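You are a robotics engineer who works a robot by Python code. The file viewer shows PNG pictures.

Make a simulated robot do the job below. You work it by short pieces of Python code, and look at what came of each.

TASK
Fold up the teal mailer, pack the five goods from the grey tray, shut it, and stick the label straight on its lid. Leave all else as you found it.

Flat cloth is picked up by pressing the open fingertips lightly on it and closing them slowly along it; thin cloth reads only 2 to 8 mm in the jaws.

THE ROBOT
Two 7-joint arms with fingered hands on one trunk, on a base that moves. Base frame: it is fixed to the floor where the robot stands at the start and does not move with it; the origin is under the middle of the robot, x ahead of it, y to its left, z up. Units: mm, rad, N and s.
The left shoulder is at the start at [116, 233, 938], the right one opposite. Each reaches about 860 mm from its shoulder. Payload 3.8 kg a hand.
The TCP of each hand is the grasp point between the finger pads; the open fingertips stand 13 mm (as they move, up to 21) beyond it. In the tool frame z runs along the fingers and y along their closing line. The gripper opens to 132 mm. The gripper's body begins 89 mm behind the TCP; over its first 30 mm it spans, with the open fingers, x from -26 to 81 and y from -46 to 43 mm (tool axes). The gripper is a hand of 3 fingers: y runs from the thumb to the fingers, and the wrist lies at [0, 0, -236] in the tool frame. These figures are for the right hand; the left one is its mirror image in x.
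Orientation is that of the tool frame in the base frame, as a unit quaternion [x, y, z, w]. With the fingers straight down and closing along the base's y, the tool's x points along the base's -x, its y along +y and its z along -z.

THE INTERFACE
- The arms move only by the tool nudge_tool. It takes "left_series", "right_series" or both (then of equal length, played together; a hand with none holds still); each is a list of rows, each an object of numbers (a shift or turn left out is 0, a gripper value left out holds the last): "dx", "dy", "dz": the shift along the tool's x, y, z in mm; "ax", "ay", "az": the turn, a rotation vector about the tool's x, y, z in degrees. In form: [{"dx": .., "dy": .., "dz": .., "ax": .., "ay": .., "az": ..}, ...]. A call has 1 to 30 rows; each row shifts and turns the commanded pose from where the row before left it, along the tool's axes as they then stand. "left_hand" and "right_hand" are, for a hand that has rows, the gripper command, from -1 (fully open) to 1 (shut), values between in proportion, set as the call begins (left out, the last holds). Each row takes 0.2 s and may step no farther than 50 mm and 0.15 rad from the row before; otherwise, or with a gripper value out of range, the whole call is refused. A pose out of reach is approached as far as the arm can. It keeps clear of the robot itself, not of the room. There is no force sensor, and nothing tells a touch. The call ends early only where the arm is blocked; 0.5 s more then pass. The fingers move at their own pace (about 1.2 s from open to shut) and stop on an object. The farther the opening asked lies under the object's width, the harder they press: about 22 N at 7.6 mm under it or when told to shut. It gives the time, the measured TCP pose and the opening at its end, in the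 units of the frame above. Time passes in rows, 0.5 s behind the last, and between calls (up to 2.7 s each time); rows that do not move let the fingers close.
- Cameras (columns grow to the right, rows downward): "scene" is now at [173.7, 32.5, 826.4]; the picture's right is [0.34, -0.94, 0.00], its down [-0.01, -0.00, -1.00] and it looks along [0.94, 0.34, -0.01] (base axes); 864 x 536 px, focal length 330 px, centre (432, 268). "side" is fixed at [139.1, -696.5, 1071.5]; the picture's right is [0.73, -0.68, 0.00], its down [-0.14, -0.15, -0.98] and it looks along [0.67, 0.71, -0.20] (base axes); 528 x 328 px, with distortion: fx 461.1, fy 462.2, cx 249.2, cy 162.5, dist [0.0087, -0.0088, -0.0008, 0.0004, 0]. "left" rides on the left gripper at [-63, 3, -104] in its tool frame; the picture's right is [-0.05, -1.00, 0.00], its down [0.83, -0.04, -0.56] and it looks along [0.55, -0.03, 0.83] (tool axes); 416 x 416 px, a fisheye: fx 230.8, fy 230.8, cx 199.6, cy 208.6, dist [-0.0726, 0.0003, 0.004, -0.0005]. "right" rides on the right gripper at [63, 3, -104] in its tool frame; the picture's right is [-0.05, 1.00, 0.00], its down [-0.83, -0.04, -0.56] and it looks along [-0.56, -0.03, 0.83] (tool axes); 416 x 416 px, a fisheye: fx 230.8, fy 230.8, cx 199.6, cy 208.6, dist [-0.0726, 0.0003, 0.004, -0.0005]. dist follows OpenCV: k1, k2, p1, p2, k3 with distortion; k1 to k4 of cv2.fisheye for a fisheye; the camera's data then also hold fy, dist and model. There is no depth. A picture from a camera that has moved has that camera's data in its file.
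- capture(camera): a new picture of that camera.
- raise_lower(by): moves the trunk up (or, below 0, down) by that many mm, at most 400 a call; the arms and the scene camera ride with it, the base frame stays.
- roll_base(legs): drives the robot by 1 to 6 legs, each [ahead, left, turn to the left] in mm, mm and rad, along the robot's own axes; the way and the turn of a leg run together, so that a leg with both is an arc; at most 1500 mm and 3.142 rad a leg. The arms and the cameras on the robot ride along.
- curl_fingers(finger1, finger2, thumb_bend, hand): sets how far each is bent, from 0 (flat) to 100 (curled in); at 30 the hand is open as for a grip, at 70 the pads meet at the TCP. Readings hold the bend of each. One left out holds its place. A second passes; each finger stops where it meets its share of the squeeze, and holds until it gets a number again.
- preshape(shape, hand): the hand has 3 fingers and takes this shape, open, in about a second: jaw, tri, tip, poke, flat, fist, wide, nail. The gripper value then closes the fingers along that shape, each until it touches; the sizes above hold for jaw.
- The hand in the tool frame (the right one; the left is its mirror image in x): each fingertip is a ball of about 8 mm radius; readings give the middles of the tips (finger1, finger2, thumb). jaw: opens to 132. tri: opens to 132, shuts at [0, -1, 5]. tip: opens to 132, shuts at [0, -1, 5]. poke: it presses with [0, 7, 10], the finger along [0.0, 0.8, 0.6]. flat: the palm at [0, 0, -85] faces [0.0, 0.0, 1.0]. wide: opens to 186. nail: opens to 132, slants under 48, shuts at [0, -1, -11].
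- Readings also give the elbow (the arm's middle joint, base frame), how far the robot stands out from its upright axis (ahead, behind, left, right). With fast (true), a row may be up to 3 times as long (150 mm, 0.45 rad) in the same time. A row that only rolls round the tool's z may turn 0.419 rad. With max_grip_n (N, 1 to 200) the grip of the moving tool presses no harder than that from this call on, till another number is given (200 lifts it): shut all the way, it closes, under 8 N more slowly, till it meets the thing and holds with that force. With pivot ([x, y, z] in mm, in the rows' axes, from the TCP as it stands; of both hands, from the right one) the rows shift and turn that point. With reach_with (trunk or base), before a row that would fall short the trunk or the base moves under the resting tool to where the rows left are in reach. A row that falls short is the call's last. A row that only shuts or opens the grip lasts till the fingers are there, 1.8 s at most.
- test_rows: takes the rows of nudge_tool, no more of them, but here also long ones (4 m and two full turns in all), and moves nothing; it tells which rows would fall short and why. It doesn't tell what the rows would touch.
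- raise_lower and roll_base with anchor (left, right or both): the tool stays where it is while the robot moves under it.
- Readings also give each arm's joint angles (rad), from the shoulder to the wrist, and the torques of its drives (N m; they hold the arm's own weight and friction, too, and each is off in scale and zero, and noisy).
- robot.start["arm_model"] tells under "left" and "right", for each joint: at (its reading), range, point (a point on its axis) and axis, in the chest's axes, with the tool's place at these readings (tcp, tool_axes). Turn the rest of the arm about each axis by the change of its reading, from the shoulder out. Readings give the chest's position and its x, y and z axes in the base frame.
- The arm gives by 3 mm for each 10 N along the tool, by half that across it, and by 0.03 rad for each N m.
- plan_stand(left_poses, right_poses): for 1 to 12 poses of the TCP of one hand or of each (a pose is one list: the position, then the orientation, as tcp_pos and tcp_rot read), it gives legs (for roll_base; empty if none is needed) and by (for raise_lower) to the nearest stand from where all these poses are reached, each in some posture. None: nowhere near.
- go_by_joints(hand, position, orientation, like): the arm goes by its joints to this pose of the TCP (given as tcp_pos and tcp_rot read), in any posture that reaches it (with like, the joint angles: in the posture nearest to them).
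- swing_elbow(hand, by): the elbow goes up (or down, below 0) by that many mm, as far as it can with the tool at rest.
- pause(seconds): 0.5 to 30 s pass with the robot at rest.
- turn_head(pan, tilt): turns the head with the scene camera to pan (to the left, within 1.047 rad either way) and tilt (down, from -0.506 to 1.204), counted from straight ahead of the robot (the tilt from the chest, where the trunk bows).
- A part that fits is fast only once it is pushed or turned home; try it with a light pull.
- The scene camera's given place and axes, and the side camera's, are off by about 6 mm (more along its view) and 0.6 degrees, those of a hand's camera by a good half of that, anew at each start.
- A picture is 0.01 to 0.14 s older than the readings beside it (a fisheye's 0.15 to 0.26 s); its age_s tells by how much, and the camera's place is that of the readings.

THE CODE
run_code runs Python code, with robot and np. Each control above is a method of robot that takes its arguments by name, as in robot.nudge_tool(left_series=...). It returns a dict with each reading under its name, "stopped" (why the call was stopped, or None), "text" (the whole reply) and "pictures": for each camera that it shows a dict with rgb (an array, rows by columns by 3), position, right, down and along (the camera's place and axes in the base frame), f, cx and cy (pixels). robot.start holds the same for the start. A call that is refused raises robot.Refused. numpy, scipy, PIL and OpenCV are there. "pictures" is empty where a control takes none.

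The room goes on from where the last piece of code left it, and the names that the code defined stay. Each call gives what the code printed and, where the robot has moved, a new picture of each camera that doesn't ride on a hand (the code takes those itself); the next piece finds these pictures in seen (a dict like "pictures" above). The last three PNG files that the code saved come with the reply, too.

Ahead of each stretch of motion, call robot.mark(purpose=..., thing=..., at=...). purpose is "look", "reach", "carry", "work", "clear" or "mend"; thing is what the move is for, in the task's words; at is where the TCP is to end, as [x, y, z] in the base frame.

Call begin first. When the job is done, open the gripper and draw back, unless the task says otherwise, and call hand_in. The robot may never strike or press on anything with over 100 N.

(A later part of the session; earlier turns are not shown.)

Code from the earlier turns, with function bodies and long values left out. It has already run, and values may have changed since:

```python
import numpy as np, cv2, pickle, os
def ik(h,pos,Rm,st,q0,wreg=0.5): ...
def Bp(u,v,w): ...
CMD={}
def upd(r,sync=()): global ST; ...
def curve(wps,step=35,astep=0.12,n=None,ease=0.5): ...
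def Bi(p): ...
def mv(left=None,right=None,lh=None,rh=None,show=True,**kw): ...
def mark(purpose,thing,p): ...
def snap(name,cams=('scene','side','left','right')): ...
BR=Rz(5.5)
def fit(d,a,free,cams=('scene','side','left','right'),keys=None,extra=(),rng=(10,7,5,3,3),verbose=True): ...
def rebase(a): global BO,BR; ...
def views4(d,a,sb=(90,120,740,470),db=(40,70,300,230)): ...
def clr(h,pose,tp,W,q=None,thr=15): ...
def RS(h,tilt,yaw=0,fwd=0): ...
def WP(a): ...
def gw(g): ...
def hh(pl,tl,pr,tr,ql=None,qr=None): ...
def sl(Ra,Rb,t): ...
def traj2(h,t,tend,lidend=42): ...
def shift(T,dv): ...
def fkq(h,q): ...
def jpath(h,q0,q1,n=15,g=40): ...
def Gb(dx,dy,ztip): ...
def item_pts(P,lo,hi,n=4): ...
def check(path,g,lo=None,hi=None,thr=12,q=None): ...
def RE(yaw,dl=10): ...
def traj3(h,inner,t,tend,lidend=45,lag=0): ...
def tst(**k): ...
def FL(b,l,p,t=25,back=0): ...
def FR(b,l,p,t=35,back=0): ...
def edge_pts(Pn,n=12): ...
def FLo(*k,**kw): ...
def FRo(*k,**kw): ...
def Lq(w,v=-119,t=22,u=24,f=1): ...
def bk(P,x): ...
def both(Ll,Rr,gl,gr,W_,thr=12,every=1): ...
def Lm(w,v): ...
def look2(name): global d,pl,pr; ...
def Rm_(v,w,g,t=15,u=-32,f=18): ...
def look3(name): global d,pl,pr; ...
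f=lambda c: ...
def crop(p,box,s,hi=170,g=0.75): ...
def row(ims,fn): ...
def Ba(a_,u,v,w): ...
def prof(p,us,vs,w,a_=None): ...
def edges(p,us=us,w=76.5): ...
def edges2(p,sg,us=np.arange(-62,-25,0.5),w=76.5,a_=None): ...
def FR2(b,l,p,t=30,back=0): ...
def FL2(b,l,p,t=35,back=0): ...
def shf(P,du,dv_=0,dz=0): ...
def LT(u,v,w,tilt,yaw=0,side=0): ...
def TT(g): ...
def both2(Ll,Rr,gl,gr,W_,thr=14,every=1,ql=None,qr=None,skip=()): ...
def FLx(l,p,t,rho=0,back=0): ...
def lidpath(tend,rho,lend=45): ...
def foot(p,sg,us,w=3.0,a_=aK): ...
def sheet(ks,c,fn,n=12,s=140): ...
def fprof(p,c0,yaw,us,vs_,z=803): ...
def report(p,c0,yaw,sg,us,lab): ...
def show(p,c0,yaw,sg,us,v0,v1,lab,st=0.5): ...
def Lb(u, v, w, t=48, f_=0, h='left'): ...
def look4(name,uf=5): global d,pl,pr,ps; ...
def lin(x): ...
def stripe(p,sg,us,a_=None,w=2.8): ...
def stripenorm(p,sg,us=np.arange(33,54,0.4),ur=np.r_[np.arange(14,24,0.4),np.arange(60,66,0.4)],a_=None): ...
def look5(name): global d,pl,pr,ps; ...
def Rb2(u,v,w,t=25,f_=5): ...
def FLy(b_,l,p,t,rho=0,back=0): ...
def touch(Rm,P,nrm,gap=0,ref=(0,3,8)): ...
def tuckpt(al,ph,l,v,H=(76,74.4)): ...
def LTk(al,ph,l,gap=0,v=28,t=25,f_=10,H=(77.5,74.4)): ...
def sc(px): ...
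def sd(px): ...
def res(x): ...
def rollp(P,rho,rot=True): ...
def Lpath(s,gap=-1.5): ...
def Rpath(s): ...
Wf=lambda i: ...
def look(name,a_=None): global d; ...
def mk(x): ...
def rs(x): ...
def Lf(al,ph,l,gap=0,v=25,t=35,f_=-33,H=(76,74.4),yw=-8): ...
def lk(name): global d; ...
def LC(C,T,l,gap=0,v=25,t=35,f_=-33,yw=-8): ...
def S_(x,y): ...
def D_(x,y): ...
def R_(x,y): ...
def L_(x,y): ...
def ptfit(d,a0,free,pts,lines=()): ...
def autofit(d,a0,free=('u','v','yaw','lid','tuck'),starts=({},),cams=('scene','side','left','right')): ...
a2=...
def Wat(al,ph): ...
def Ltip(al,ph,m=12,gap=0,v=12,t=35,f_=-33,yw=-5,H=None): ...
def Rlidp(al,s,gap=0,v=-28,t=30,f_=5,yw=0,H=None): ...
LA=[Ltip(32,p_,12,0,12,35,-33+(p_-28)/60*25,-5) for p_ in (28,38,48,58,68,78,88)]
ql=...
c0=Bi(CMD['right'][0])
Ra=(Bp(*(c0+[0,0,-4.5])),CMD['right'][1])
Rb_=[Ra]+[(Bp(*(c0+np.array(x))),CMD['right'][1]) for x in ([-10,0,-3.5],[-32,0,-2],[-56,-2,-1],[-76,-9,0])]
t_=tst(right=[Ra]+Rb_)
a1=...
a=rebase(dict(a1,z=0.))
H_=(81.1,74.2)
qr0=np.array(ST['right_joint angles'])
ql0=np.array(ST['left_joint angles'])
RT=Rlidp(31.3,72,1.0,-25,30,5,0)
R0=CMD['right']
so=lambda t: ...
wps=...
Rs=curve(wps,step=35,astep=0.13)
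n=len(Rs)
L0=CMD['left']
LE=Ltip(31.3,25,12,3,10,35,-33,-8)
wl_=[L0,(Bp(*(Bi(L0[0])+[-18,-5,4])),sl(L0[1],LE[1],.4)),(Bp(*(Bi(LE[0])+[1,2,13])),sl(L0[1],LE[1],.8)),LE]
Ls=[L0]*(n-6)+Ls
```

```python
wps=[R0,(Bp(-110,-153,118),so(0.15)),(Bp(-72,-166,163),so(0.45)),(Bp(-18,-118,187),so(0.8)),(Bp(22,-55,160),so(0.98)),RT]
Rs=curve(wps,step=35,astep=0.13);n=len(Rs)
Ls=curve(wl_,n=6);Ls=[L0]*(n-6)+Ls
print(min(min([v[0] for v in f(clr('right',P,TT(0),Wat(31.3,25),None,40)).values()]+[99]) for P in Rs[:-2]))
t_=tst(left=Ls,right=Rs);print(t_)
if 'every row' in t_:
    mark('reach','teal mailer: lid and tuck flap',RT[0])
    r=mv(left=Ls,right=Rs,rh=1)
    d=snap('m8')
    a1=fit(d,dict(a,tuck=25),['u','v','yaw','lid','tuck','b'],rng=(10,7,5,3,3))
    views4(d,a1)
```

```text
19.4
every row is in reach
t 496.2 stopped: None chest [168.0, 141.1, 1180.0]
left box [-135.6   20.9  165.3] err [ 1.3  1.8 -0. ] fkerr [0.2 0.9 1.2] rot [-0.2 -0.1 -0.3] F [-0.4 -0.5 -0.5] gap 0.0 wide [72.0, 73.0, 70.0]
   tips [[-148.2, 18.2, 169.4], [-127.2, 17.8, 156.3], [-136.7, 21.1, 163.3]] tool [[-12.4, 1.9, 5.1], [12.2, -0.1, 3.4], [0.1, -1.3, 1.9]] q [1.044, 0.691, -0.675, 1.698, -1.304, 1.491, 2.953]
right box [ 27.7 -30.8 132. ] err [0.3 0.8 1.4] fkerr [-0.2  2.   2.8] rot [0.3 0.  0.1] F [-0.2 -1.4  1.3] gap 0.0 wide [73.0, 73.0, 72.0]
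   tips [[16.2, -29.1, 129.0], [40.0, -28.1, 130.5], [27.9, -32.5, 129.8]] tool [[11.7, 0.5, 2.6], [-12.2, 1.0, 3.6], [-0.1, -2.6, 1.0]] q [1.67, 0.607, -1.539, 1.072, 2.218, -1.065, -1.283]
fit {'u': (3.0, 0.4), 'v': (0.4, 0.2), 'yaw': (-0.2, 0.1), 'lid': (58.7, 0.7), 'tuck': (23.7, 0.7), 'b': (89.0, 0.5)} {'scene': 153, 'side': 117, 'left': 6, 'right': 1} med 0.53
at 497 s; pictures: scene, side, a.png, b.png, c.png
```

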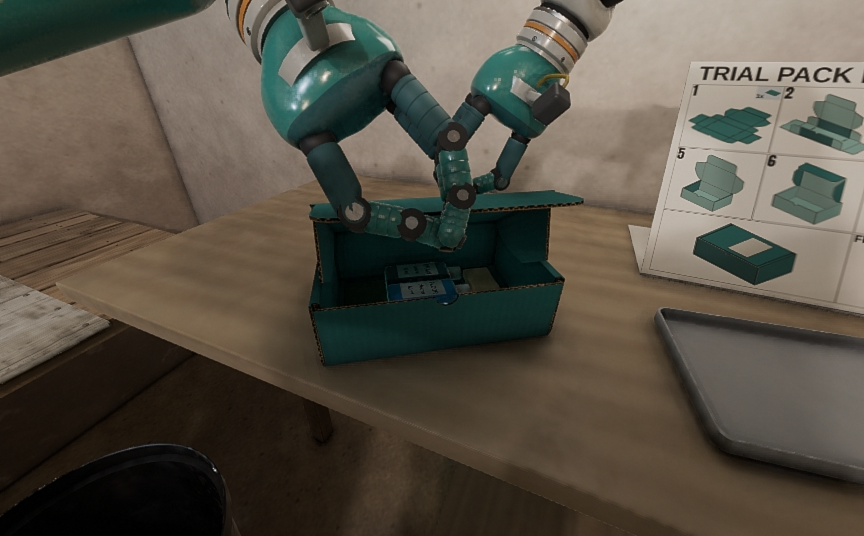

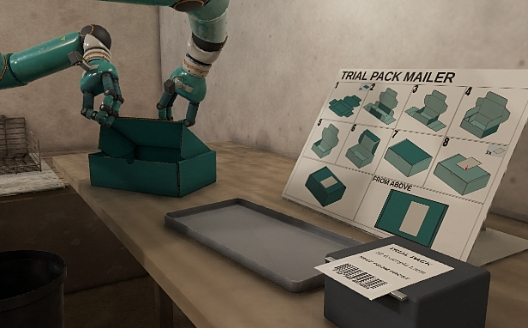

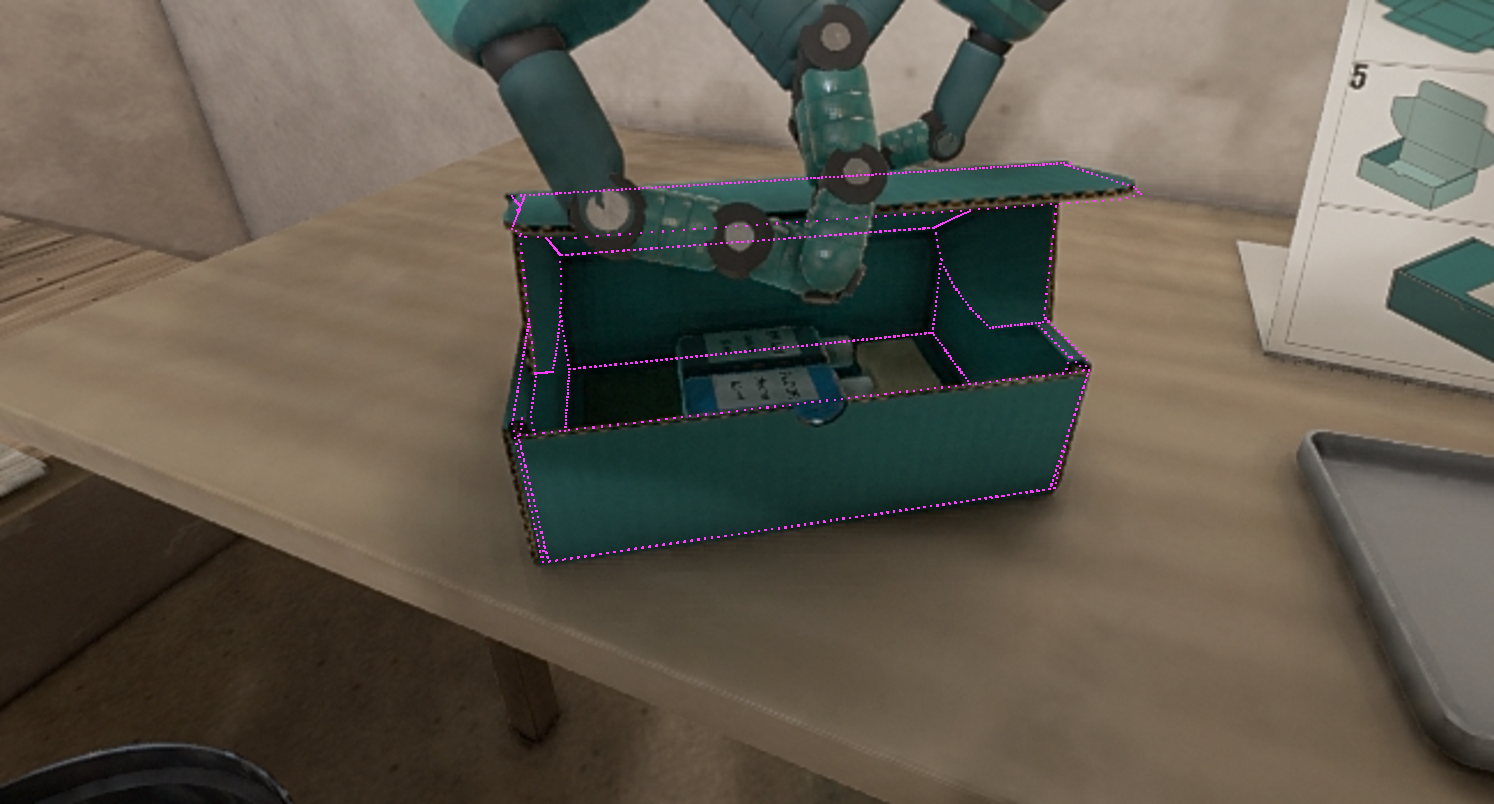

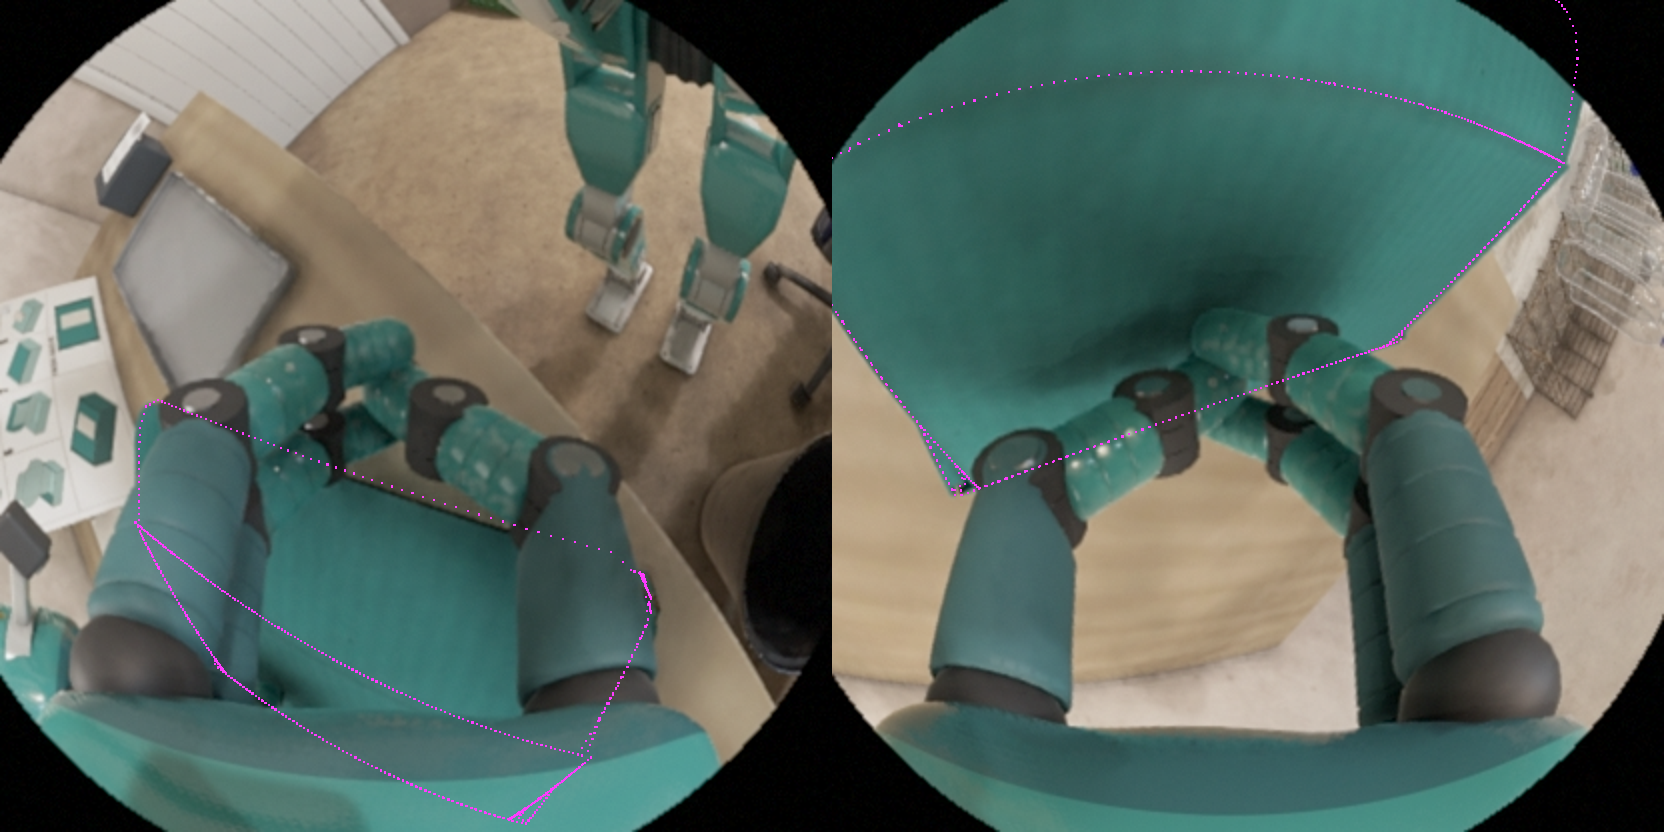

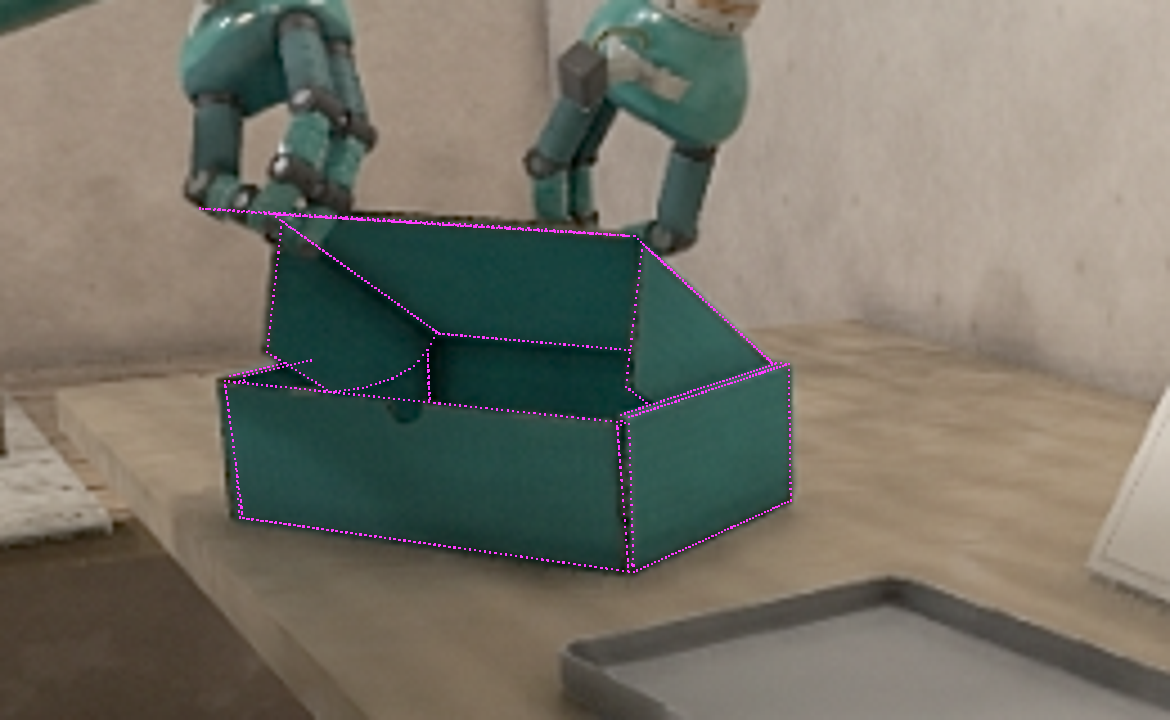

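```python
H_=(80.3,74.2)
nl=lambda al:np.array([np.sin(np.radians(al)),0,np.cos(np.radians(al))])
R5=(CMD['right'][0]-BR@nl(32.3)*6,CMD['right'][1])
print(Bi(CMD['left'][0]),Bi(Ltip(32.3,23.7,16,0,10,35,-33,-8)[0]))
fw=lambda p_:-33+(p_-24)/64*24
LA=[Ltip(32.4,p_,16,g_,10,35,fw(p_),-8) for p_,g_ in ((24,0.5),(26,0),(32,-0.7),(39,-1.2),(46,-1.5),(53,-1.5),(60,-1.5))]
Rs=[(CMD['right'][0]-BR@nl(32.3)*4,CMD['right'][1])]+[R5]*6
t_=tst(left=LA,right=Rs);print(t_)
if 'every row' in t_:
    mark('work','teal mailer: fold the tuck flap',LA[-1][0])
    r=mv(left=LA,right=Rs)
    d=snap('m9')
    a1=fit(d,dict(a1,tuck=56),['u','v','yaw','lid','tuck'],rng=(14,10,7,5,3,3))
    views4(d,a1)
```

```text
[-136.88   19.13  165.34] [-135.51   19.32  165.23]
every row is in reach
t 500.6 stopped: None chest [168.4, 142.5, 1178.5]
left box [-128.2   19.9  119.5] err [-1.1  0.9  0.8] fkerr [-0.1  0.5  1. ] rot [-0.4 -0.1 -0.1] F [-1.8  0.1  1.2] gap 0.0 wide [72.0, 73.0, 70.0]
   tips [[-141.5, 17.2, 120.7], [-117.9, 13.7, 113.3], [-128.9, 19.9, 117.3]] tool [[-12.4, 1.9, 5.1], [12.5, 2.5, 4.4], [0.1, -1.3, 1.9]] q [0.979, 0.723, -0.73, 1.815, -1.527, 1.36, 2.887]
right box [ 24.5 -29.7 125.5] err [0.4 1.9 0. ] fkerr [1.5 1.3 2.1] rot [ 0.1 -0.  -0. ] F [-0.4 -1.1 -0.8] gap 0.0 wide [73.0, 73.0, 72.0]
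   tips [[13.1, -27.1, 121.6], [36.9, -27.1, 124.0], [24.8, -31.5, 123.3]] tool [[11.7, 0.9, 3.8], [-12.2, 1.0, 3.6], [-0.1, -2.6, 1.0]] q [1.662, 0.618, -1.541, 1.094, 2.208, -1.049, -1.274]
fit {'u': (17.0, 0.4), 'v': (-1.1, 0.3), 'yaw': (-0.4, 0.2), 'lid': (67.5, 0.3), 'tuck': (35.5, 1.1)} {'scene': 89, 'side': 104, 'left': 10, 'right': 2} med 0.52
at 501 s; pictures: scene, side, a.png, b.png, c.png
```

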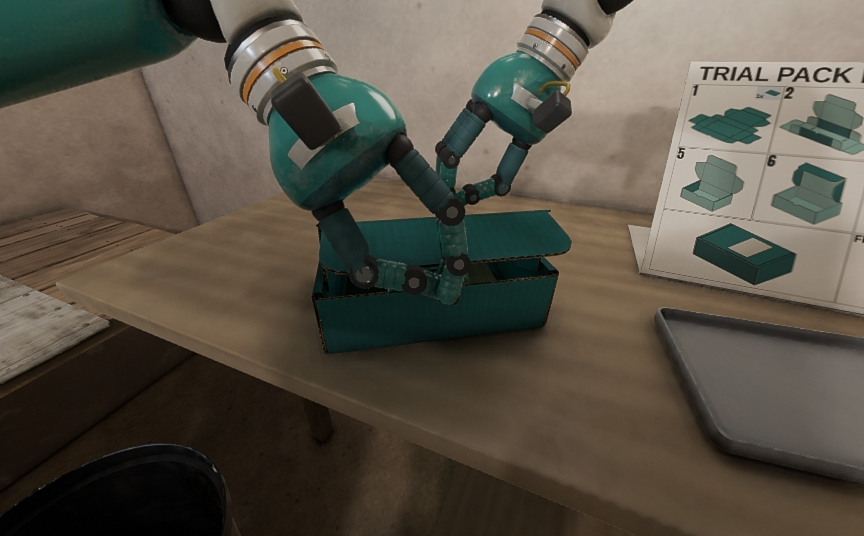

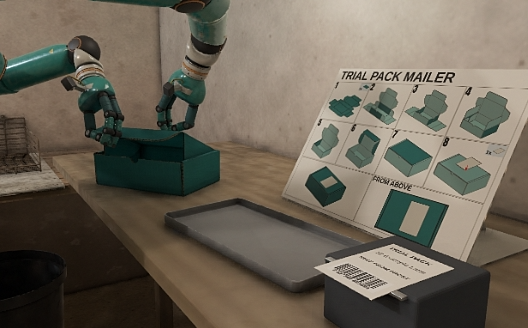

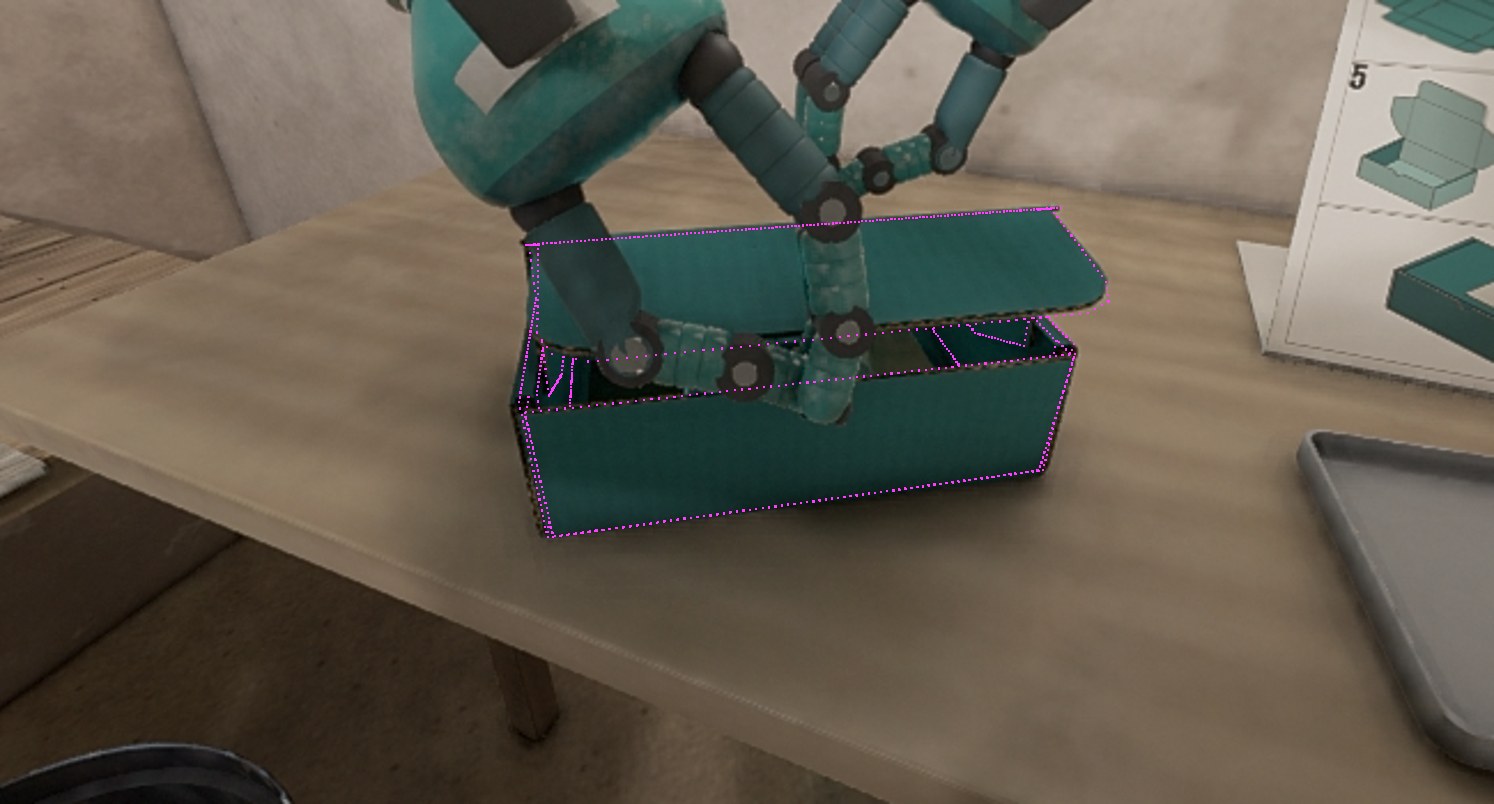

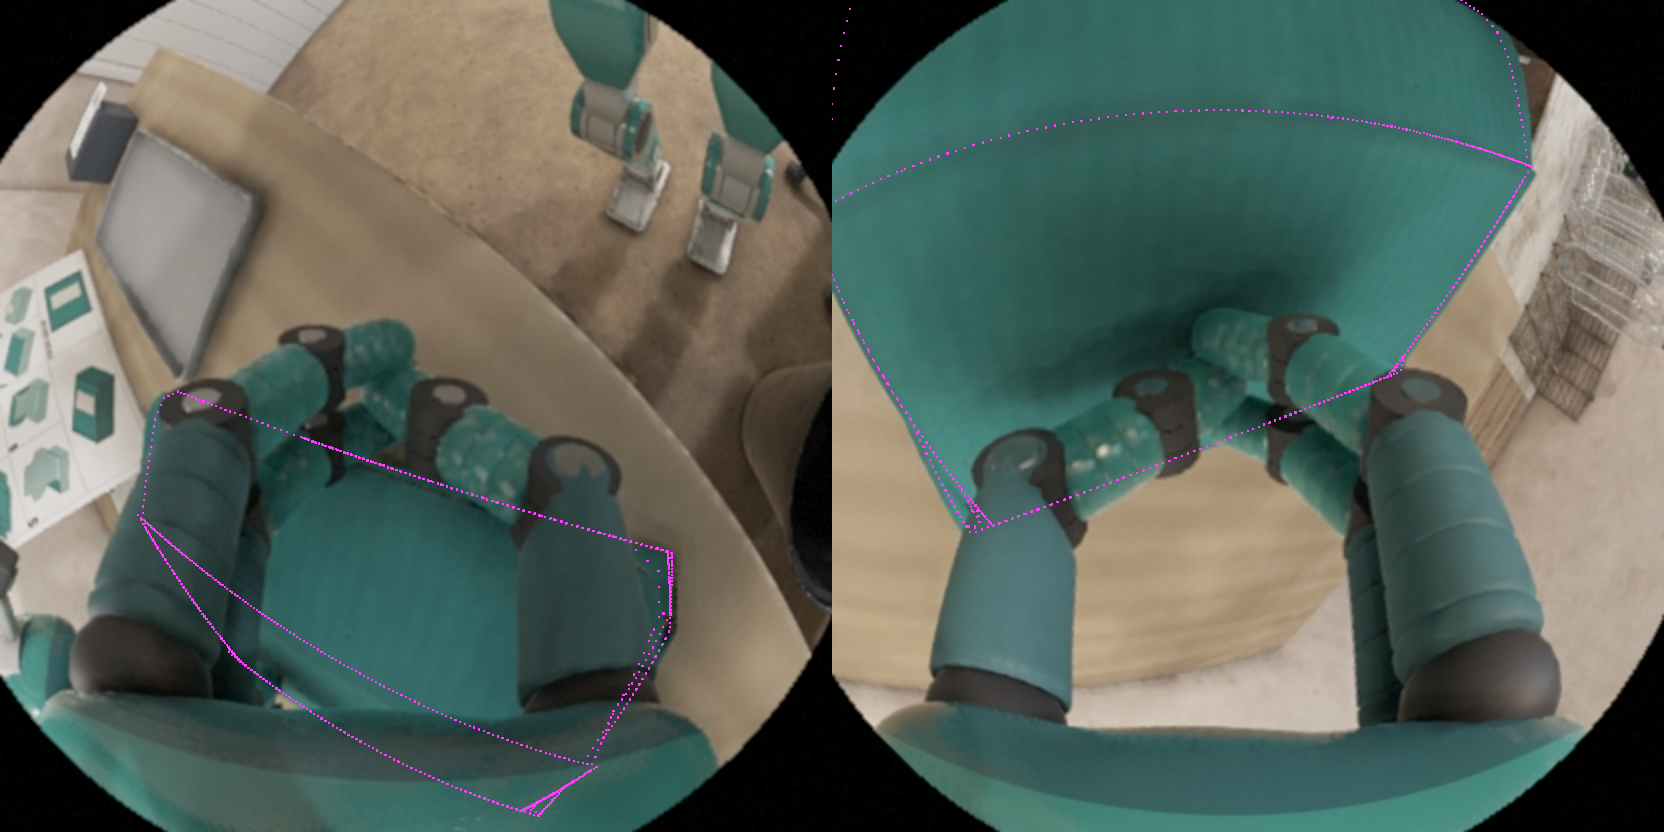

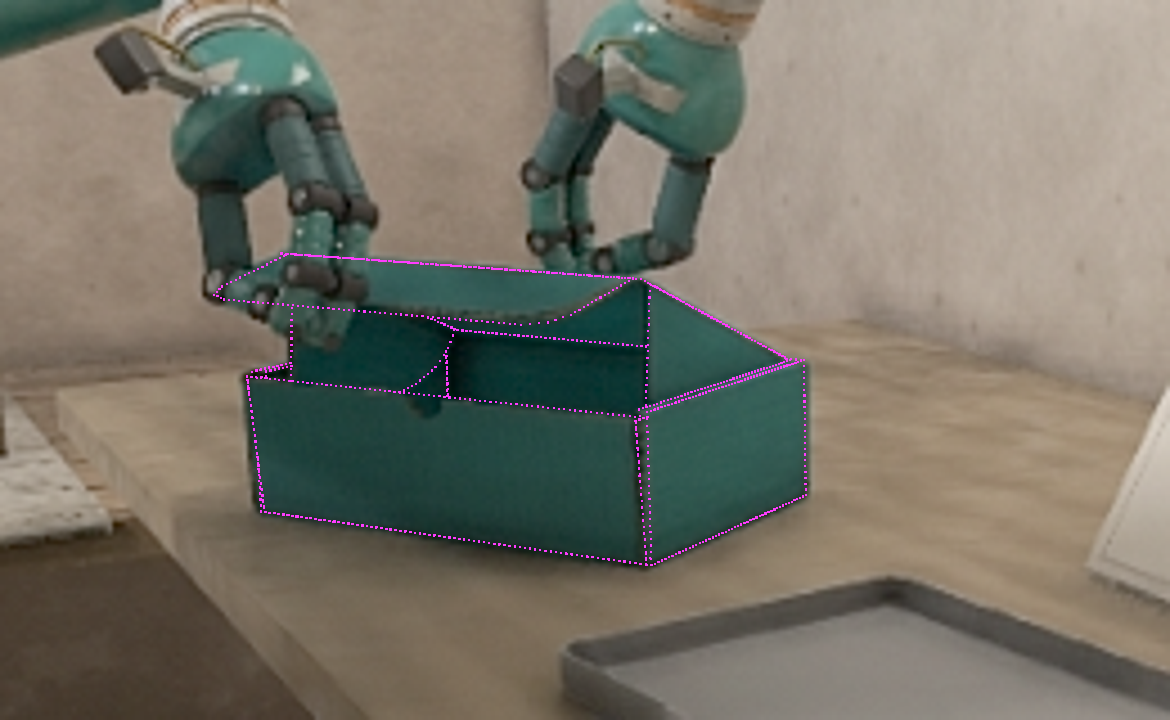

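```python
a=rebase(dict(a1,z=0.));H_=(77.3,74.2)
qr0=np.array(ST['right_joint angles']);ql0=np.array(ST['left_joint angles'])
def Rball(al,s,gap=0,v=-22,t=30,f_=5,yw=0,H=None):
    H=H or H_;A_=np.radians(al);n=nl(al);Rm=RS('right',t,yw,f_)
    C=np.array([H[0]-s*np.cos(A_),v,H[1]+s*np.sin(A_)])+(1.4+7.5+gap)*n
    return (Bp(*C)-Rm@np.array([11.8,1.5,3.8]),Rm)
print(Bi(CMD['right'][0]),Bi(Rball(23.5,80,3,-26)[0]))
for s in (12,20):
  for t,f_,yw in [(30,5,0),(30,12,0),(30,18,0),(40,12,0),(40,18,0),(35,5,-15),(35,10,-15),(35,5,-30),(30,10,-25),(40,10,-25)]:
    P=Rball(28,s,0,-15,t,f_,yw);q=qr0.copy()
    for Pi in curve([CMD['right'],P],n=5): q,e=ik('right',*Pi,ST,q,0.5)
    print(s,t,f_,yw,Bi(P[0]).round(0),round(e,1),q.round(2),[f(clr('right',P,TT(0),{k:v for k,v in Wat(al,60).items() if k in('lid','tuck','card')},q,30)) for al in (33,)], 'cam',round(float((Bi(P[0]+P[1]@np.array([63,3,-108]))-np.array([H_[0],0,H_[1]]))@nl(33))-19,1))
```

```text
BO [715.02 227.71 800.2 ] yaw 21.68
[  7.4  -30.47 125.5 ] [ 20.21 -29.2  120.57]
12 30 5 0 [ 82. -18.  91.] 9.6 [ 1.64  0.15 -1.54  0.19  2.33 -1.27 -1.65] [{'lid': (-0.6, 'f1.14')}] cam 34.2
12 30 12 0 [ 82. -18.  93.] 0.0 [ 1.61  0.32 -1.49  0.55  2.22 -1.08 -1.56] [{'lid': (-0.8, 'f1.14')}] cam 21.6
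12 30 18 0 [ 81. -18.  94.] 0.0 [ 1.59  0.44 -1.5   0.82  2.15 -0.9  -1.48] [{'lid': (-1.0, 'f1.14'), 'tuck': (21.6, 'body10')}] cam 10.4
12 40 12 0 [ 82. -19.  92.] 0.9 [ 1.57  0.19 -1.39  0.19  2.38 -1.24 -1.84] [{'lid': (-0.0, 'f1.14')}] cam 13.9
12 40 18 0 [ 82. -19.  93.] 0.0 [ 1.51  0.4  -1.37  0.65  2.29 -1.   -1.72] [{'lid': (-0.3, 'f1.14'), 'tuck': (24.3, 'body10')}] cam 3.5
12 35 5 -15 [ 81. -21.  91.] 0.0 [ 1.59  0.39 -1.5   0.66  2.26 -1.   -1.27] [{'lid': (-1.5, 'th.14'), 'tuck': (29.9, 'body10')}] cam 22.4
12 35 10 -15 [ 81. -21.  92.] 0.0 [ 1.59  0.47 -1.53  0.85  2.2  -0.85 -1.21] [{'lid': (-0.4, 'th.14'), 'tuck': (21.3, 'body10')}] cam 13.9
12 35 5 -30 [ 79. -24.  91.] 0.0 [ 1.64  0.52 -1.65  1.    2.15 -0.7  -0.81] [{'lid': (-7.4, 'th.4'), 'tuck': (21.4, 'body10')}] cam 17.3
12 30 10 -25 [ 80. -23.  92.] 0.0 [ 1.69  0.5  -1.69  1.01  2.08 -0.72 -0.81] [{'lid': (-1.1, 'th.14'), 'tuck': (19.8, 'body10')}] cam 16.1
12 40 10 -25 [ 80. -23.  92.] 0.0 [ 1.58  0.57 -1.58  1.05  2.16 -0.64 -0.99] [{'lid': (-8.5, 'th.4'), 'tuck': (11.3, 'body10')}] cam 4.3
20 30 5 0 [ 75. -18.  95.] 4.7 [ 1.64  0.15 -1.52  0.19  2.31 -1.3  -1.64] [{'lid': (-1.3, 'f1.14')}] cam 33.5
20 30 12 0 [ 75. -18.  96.] 0.0 [ 1.61  0.38 -1.5   0.67  2.21 -1.05 -1.5 ] [{'lid': (-1.5, 'f1.14'), 'tuck': (26.5, 'body10')}] cam 20.9
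20 30 18 0 [ 74. -18.  98.] 0.0 [ 1.6   0.48 -1.51  0.89  2.14 -0.88 -1.44] [{'lid': (-1.7, 'f1.14'), 'tuck': (15.7, 'body10')}] cam 9.7
20 40 12 0 [ 75. -19.  96.] 0.0 [ 1.55  0.33 -1.38  0.47  2.32 -1.15 -1.72] [{'lid': (-0.7, 'f1.14'), 'tuck': (25.4, 'body10')}] cam 13.2
20 40 18 0 [ 74. -19.  97.] 0.0 [ 1.51  0.45 -1.38  0.75  2.27 -0.97 -1.68] [{'lid': (-1.0, 'f1.14'), 'tuck': (17.2, 'body10')}] cam 2.8
20 35 5 -15 [ 74. -21.  95.] 0.0 [ 1.59  0.44 -1.51  0.76  2.25 -0.96 -1.23] [{'lid': (-2.2, 'th.14'), 'tuck': (25.1, 'body10')}] cam 21.7
20 35 10 -15 [ 74. -21.  96.] 0.0 [ 1.6   0.51 -1.54  0.92  2.19 -0.83 -1.18] [{'lid': (-1.1, 'th.14'), 'tuck': (16.2, 'body10')}] cam 13.2
20 35 5 -30 [ 72. -24.  95.] 0.0 [ 1.66  0.55 -1.66  1.06  2.14 -0.68 -0.78] [{'lid': (-8.1, 'th.4'), 'tuck': (17.3, 'body10')}] cam 16.6
20 30 10 -25 [ 73. -23.  96.] 0.0 [ 1.7   0.53 -1.71  1.07  2.06 -0.7  -0.77] [{'lid': (-1.8, 'th.14'), 'tuck': (15.8, 'body10')}] cam 15.4
20 40 10 -25 [ 73. -23.  95.] 0.0 [ 1.59  0.6  -1.59  1.11  2.15 -0.61 -0.96] [{'lid': (-9.2, 'th.4'), 'tuck': (5.8, 'body10')}] cam 3.6
at 501 s; pictures: none, as the robot has not moved
```

```python
Rh=lambda g,al=25:Rball(al,14,g,-15,28,8,-18)
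R0=CMD['right']
Rs=curve([R0,(Bp(*(Bi(R0[0])*0.45+Bi(Rh(4)[0])*0.55+[1,0,3])),sl(R0[1],Rh(4)[1],0.6)),Rh(3)],n=4)+[Rh(-2),Rh(-5.5)]
print(Bi(CMD['left'][0]),Bi(Ltip(23.5,34,16,-3,11,35,-19.5,-8)[0]))
LA=[Ltip(al,p_,16,-3,11,35,f_,-8) for al,p_,f_ in ((25,39,-20),(26.5,45,-20),(28,51,-19.5),(29,57,-19),(30,63,-18))]
Ls=[CMD['left']]*len(Rs)+LA;Rs=Rs+[Rh(-5.5,al) for al in (25,26.5,28,29,30)]
t_=tst(left=Ls,right=Rs);print(t_)
both2(Ls[:6],Rs[:6],0,0,Wat(23.5,34));
if 'every row' in t_:
    mark('mend','teal mailer: hold it at the hinge and fold the tuck flap',Rs[-1][0])
    r=mv(left=Ls,right=Rs)
    d=snap('m10')
    a1=fit(d,dict(a,tuck=60,lid=61),['u','v','yaw','lid','tuck'],rng=(14,10,7,5,3,3))
    views4(d,a1)
```

```text
[-144.3    19.03  118.73] [-145.78   19.8   116.22]
every row is in reach
0 [-144.   19.  119.] {'tuck': (-4.2, 'f1.12')} [-1.53  1.36  2.89] 0.0 | [ 20. -29. 123.] {'lid': (4.2, 'th.14')} [ 2.19 -1.01 -1.22] 0.0 hh 76.9
1 [-144.   19.  119.] {'tuck': (-4.2, 'f1.12')} [-1.53  1.36  2.89] 0.0 | [ 41. -26. 115.] {'lid': (5.6, 'th.14')} [ 2.17 -0.96 -1.14] 0.0 hh 76.5
2 [-144.   19.  119.] {'tuck': (-4.2, 'f1.12')} [-1.53  1.36  2.89] 0.0 | [ 63. -24. 105.] {'lid': (4.9, 'th.14')} [ 2.15 -0.91 -1.06] 0.0 hh 80.9
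3 [-144.   19.  119.] {'tuck': (-4.2, 'f1.12')} [-1.53  1.36  2.89] 0.0 | [ 79. -21.  95.] {'b': (3.0, 'th.14'), 'lid': (2.4, 'th.14')} [ 2.14 -0.89 -1.02] 0.0 hh 87.7
4 [-144.   19.  119.] {'tuck': (-4.2, 'f1.12')} [-1.53  1.36  2.89] 0.0 | [ 77. -21.  91.] {'b': (-1.5, 'th.14'), 'lid': (-2.6, 'th.14')} [ 2.14 -0.87 -1.02] 0.0 hh 85.4
5 [-144.   19.  119.] {'tuck': (-4.2, 'f1.12')} [-1.53  1.36  2.89] 0.0 | [ 76. -21.  87.] {'b': (-4.2, 'th.14'), 'lid': (-6.1, 'th.14')} [ 2.13 -0.87 -1.02] 0.0 hh 83.9
t 503.3 stopped: None chest [167.9, 142.3, 1178.2]
left box [-132.3   20.4  106.9] err [-3.5  0.7  0. ] fkerr [-3.3  0.7 -0.4] rot [0.2 0.4 0. ] F [-6.8  0.6  0.7] gap 0.0 wide [72.0, 73.0, 70.0]
   tips [[-145.6, 17.8, 107.9], [-122.7, 16.4, 101.0], [-133.0, 20.5, 104.7]] tool [[-12.4, 1.9, 5.1], [11.4, 0.8, 3.5], [0.1, -1.3, 1.9]] q [0.981, 0.716, -0.744, 1.765, -1.541, 1.356, 2.829]
right box [ 79.9 -20.9  94.2] err [3.2 0.5 5.8] fkerr [ 4.5 -0.4  5.4] rot [ 0.2 -0.2 -0.4] F [ 2.8 -2.1  7.8] gap 0.0 wide [72.0, 72.0, 70.0]
   tips [[70.9, -11.6, 91.2], [92.9, -19.6, 92.7], [79.5, -22.2, 89.7]] tool [[11.8, 4.7, 4.0], [-11.6, 3.2, 5.3], [0.6, -3.3, 3.3]] q [1.67, 0.433, -1.63, 0.841, 2.147, -0.876, -1.023]
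fit {'u': (2.4, 0.4), 'v': (1.1, 0.3), 'yaw': (-0.7, 0.2), 'lid': (64.1, 0.2), 'tuck': (59.5, 0.9)} {'scene': 80, 'side': 106, 'left': 16, 'right': 1} med 0.59
at 503 s; pictures: scene, side, a.png, b.png, c.png
```

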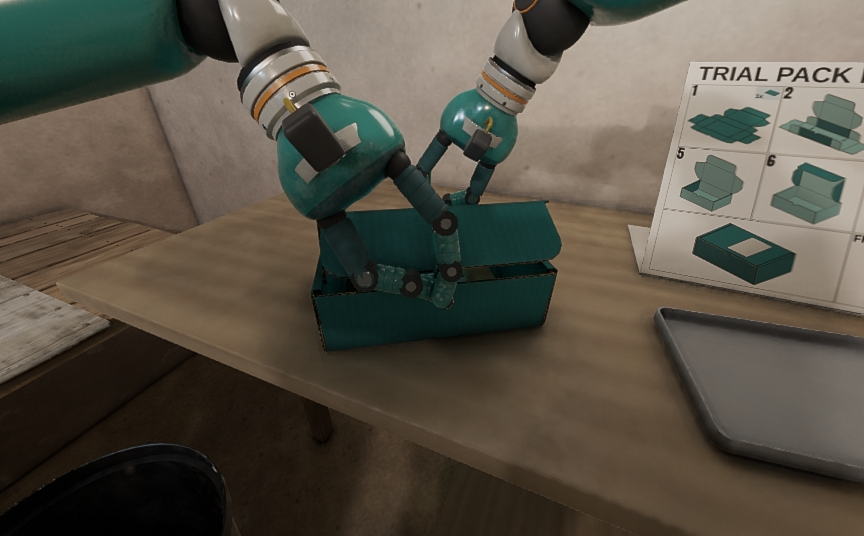

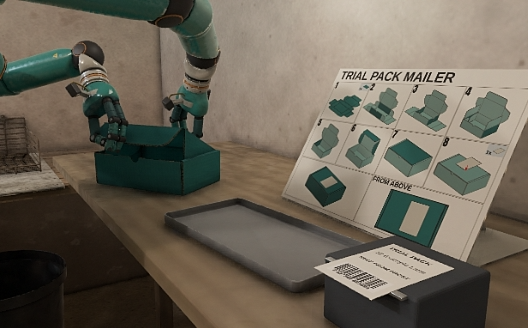

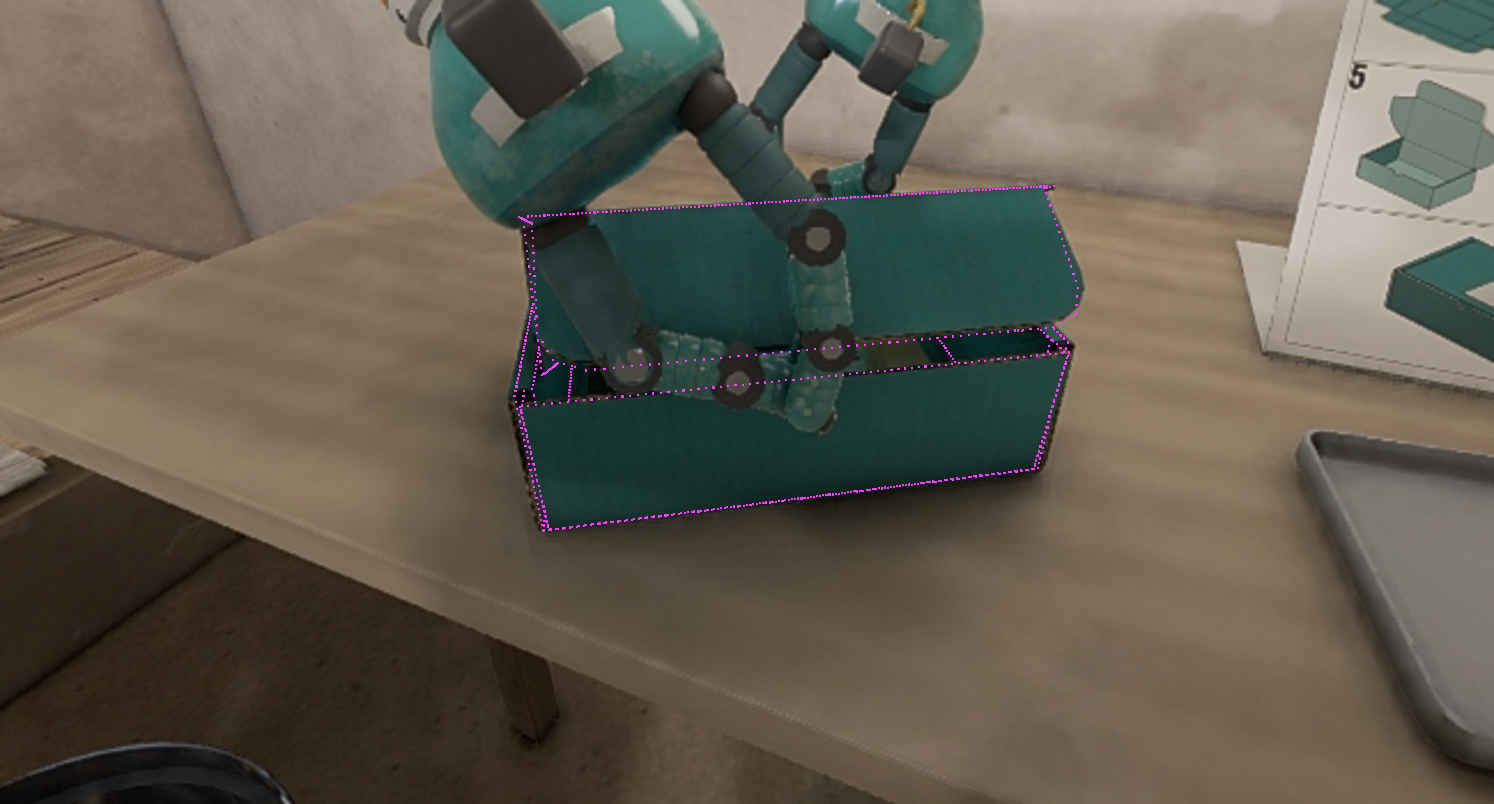

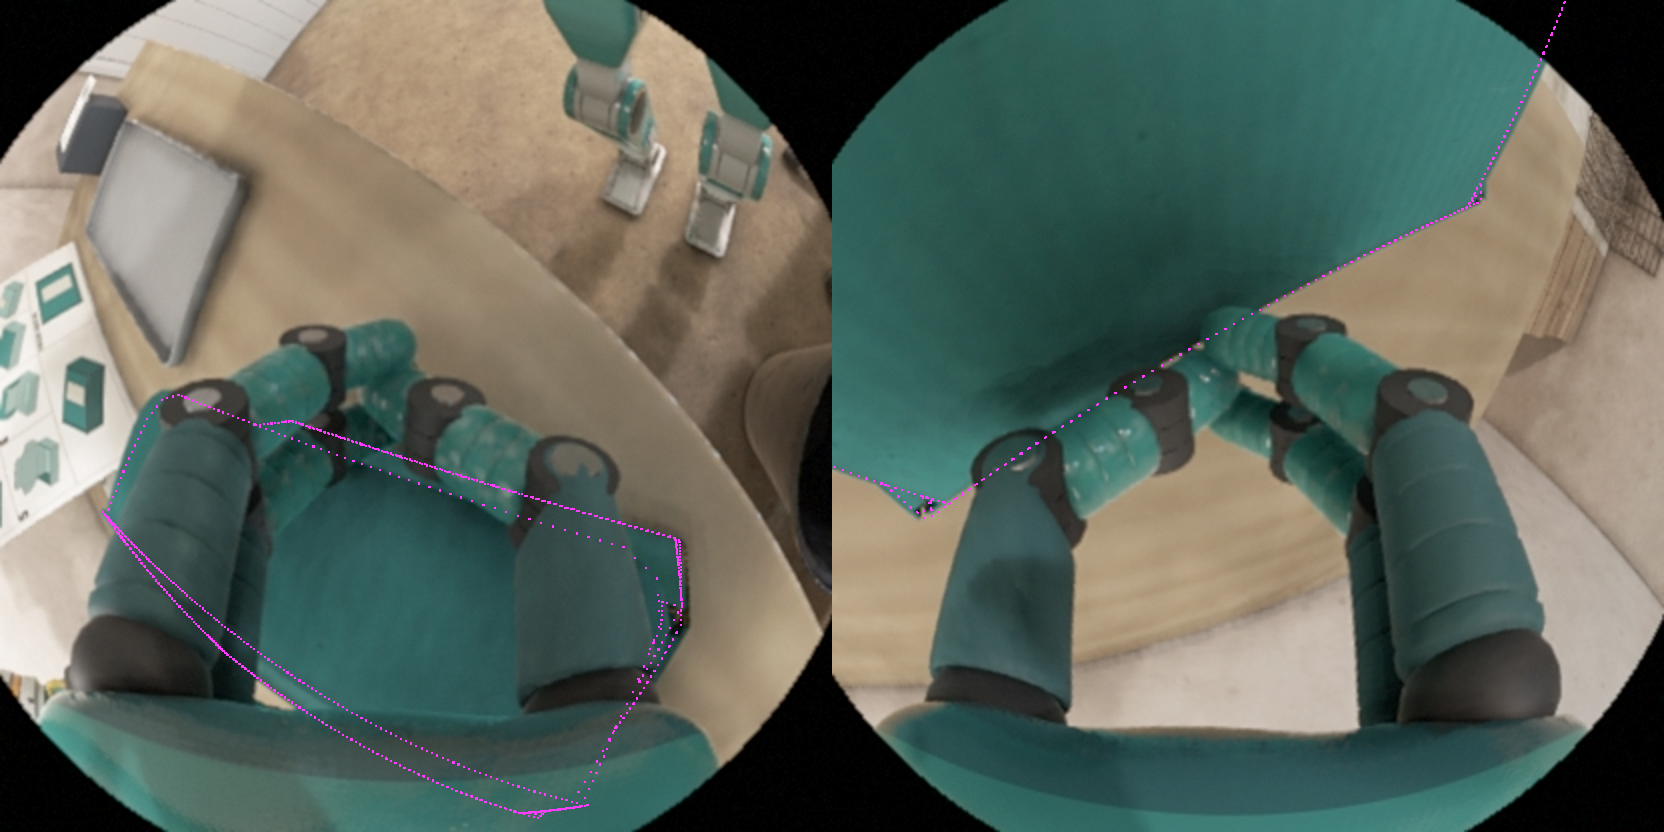

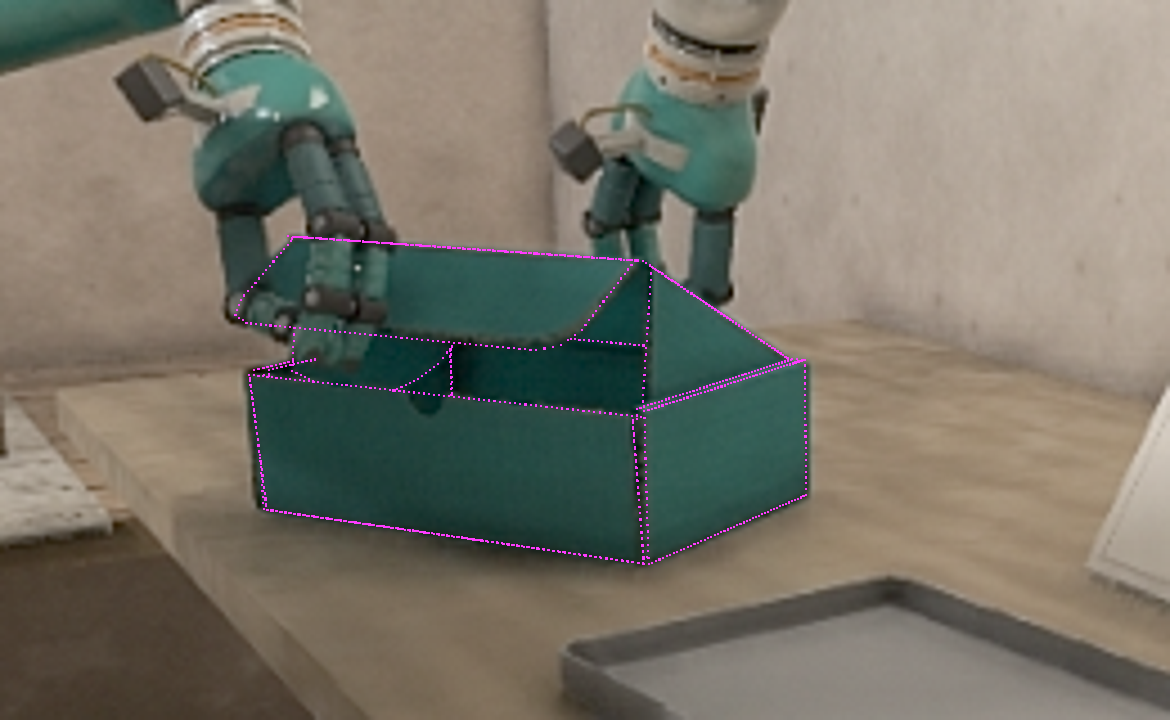

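```python
H_=(79.7,74.2)
ref=Ltip(27,59,16,0,11,35,-18,-8);off=Bi(CMD['left'][0])-Bi(ref[0]);print(off)
def sh(P,x): return (P[0]+BR@np.array(x,float),P[1])
seq=((27.5,65,-17),(28,71,-15.5),(28.6,77,-14),(29.2,83,-12),(29.7,89,-10))
LA=[sh(Ltip(al,p_,16,0,11,35,f_,-8),off*[1-0.05*i,0,1]) for i,(al,p_,f_) in enumerate(seq)]
ql=np.array(ST['left_joint angles'])
for (al,p_,f_),L in zip(seq,LA): print(Bi(L[0]).round(0),f(clr('left',sh(L,[-3,0,0]),TT(0),WP(dict(a1,lid=91-al,tuck=p_)),ql,20)))
t_=tst(left=LA);print(t_)
if 'every row' in t_:
    mark('work','teal mailer: fold the tuck flap',LA[-1][0])
    r=mv(left=LA)
    d=snap('m11')
    a1=fit(d,dict(a1,tuck=88,lid=61.5),['u','v','yaw','lid','tuck'],rng=(14,10,7,5,3,3))
    views4(d,a1)
```

```text
[ 4.8  -0.4   5.04]
[-125.   20.  102.] {'tuck': (-0.1, 'f1.13')}
[-120.   20.   98.] {'lid': (19.6, 'body0'), 'tuck': (0.1, 'f1.13')}
[-115.   20.   94.] {'lid': (15.1, 'body0'), 'tuck': (0.3, 'f1.13')}
[-109.   20.   91.] {'f': (17.3, 'f1.14'), 'lid': (11.1, 'body0'), 'tuck': (0.4, 'f1.13')}
[-103.   20.   88.] {'f': (10.8, 'f1.14'), 'lid': (7.0, 'body0'), 'tuck': (0.5, 'f1.12'), 'dl': (17.7, 'body0')}
every row is in reach
t 504.8 stopped: None chest [168.3, 142.2, 1178.3]
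left box [-104.2   20.5   86.6] err [-0.8  0.5 -1.1] fkerr [-1.   0.9 -1.1] rot [-0.   0.3 -0.3] F [-3.9  0.2  0.7] gap 0.0 wide [73.0, 73.0, 71.0]
   tips [[-116.6, 18.7, 86.9], [-93.9, 16.3, 82.2], [-104.5, 20.6, 84.3]] tool [[-11.9, 1.9, 3.6], [11.4, 0.8, 3.5], [0.1, -1.3, 1.9]] q [0.965, 0.726, -0.763, 1.752, -1.649, 1.29, 2.742]
right box [ 79.3 -20.9  94.8] err [2.6 0.6 6.4] fkerr [4.4 1.1 7. ] rot [ 0.2 -0.2 -0.4] F [ 1.8 -1.8  9.1] gap 0.0 wide [72.0, 72.0, 70.0]
   tips [[70.3, -11.5, 91.8], [92.3, -19.6, 93.3], [78.9, -22.2, 90.3]] tool [[11.8, 4.7, 4.0], [-11.6, 3.2, 5.3], [0.6, -3.3, 3.3]] q [1.672, 0.433, -1.628, 0.843, 2.149, -0.878, -1.023]
fit {'u': (1.8, 0.3), 'v': (0.3, 0.2), 'yaw': (-0.7, 0.2), 'lid': (60.8, 0.1), 'tuck': (91.6, 0.7)} {'scene': 88, 'side': 88, 'left': 25, 'right': 1} med 0.52
at 505 s; pictures: scene, side, a.png, b.png, c.png
```

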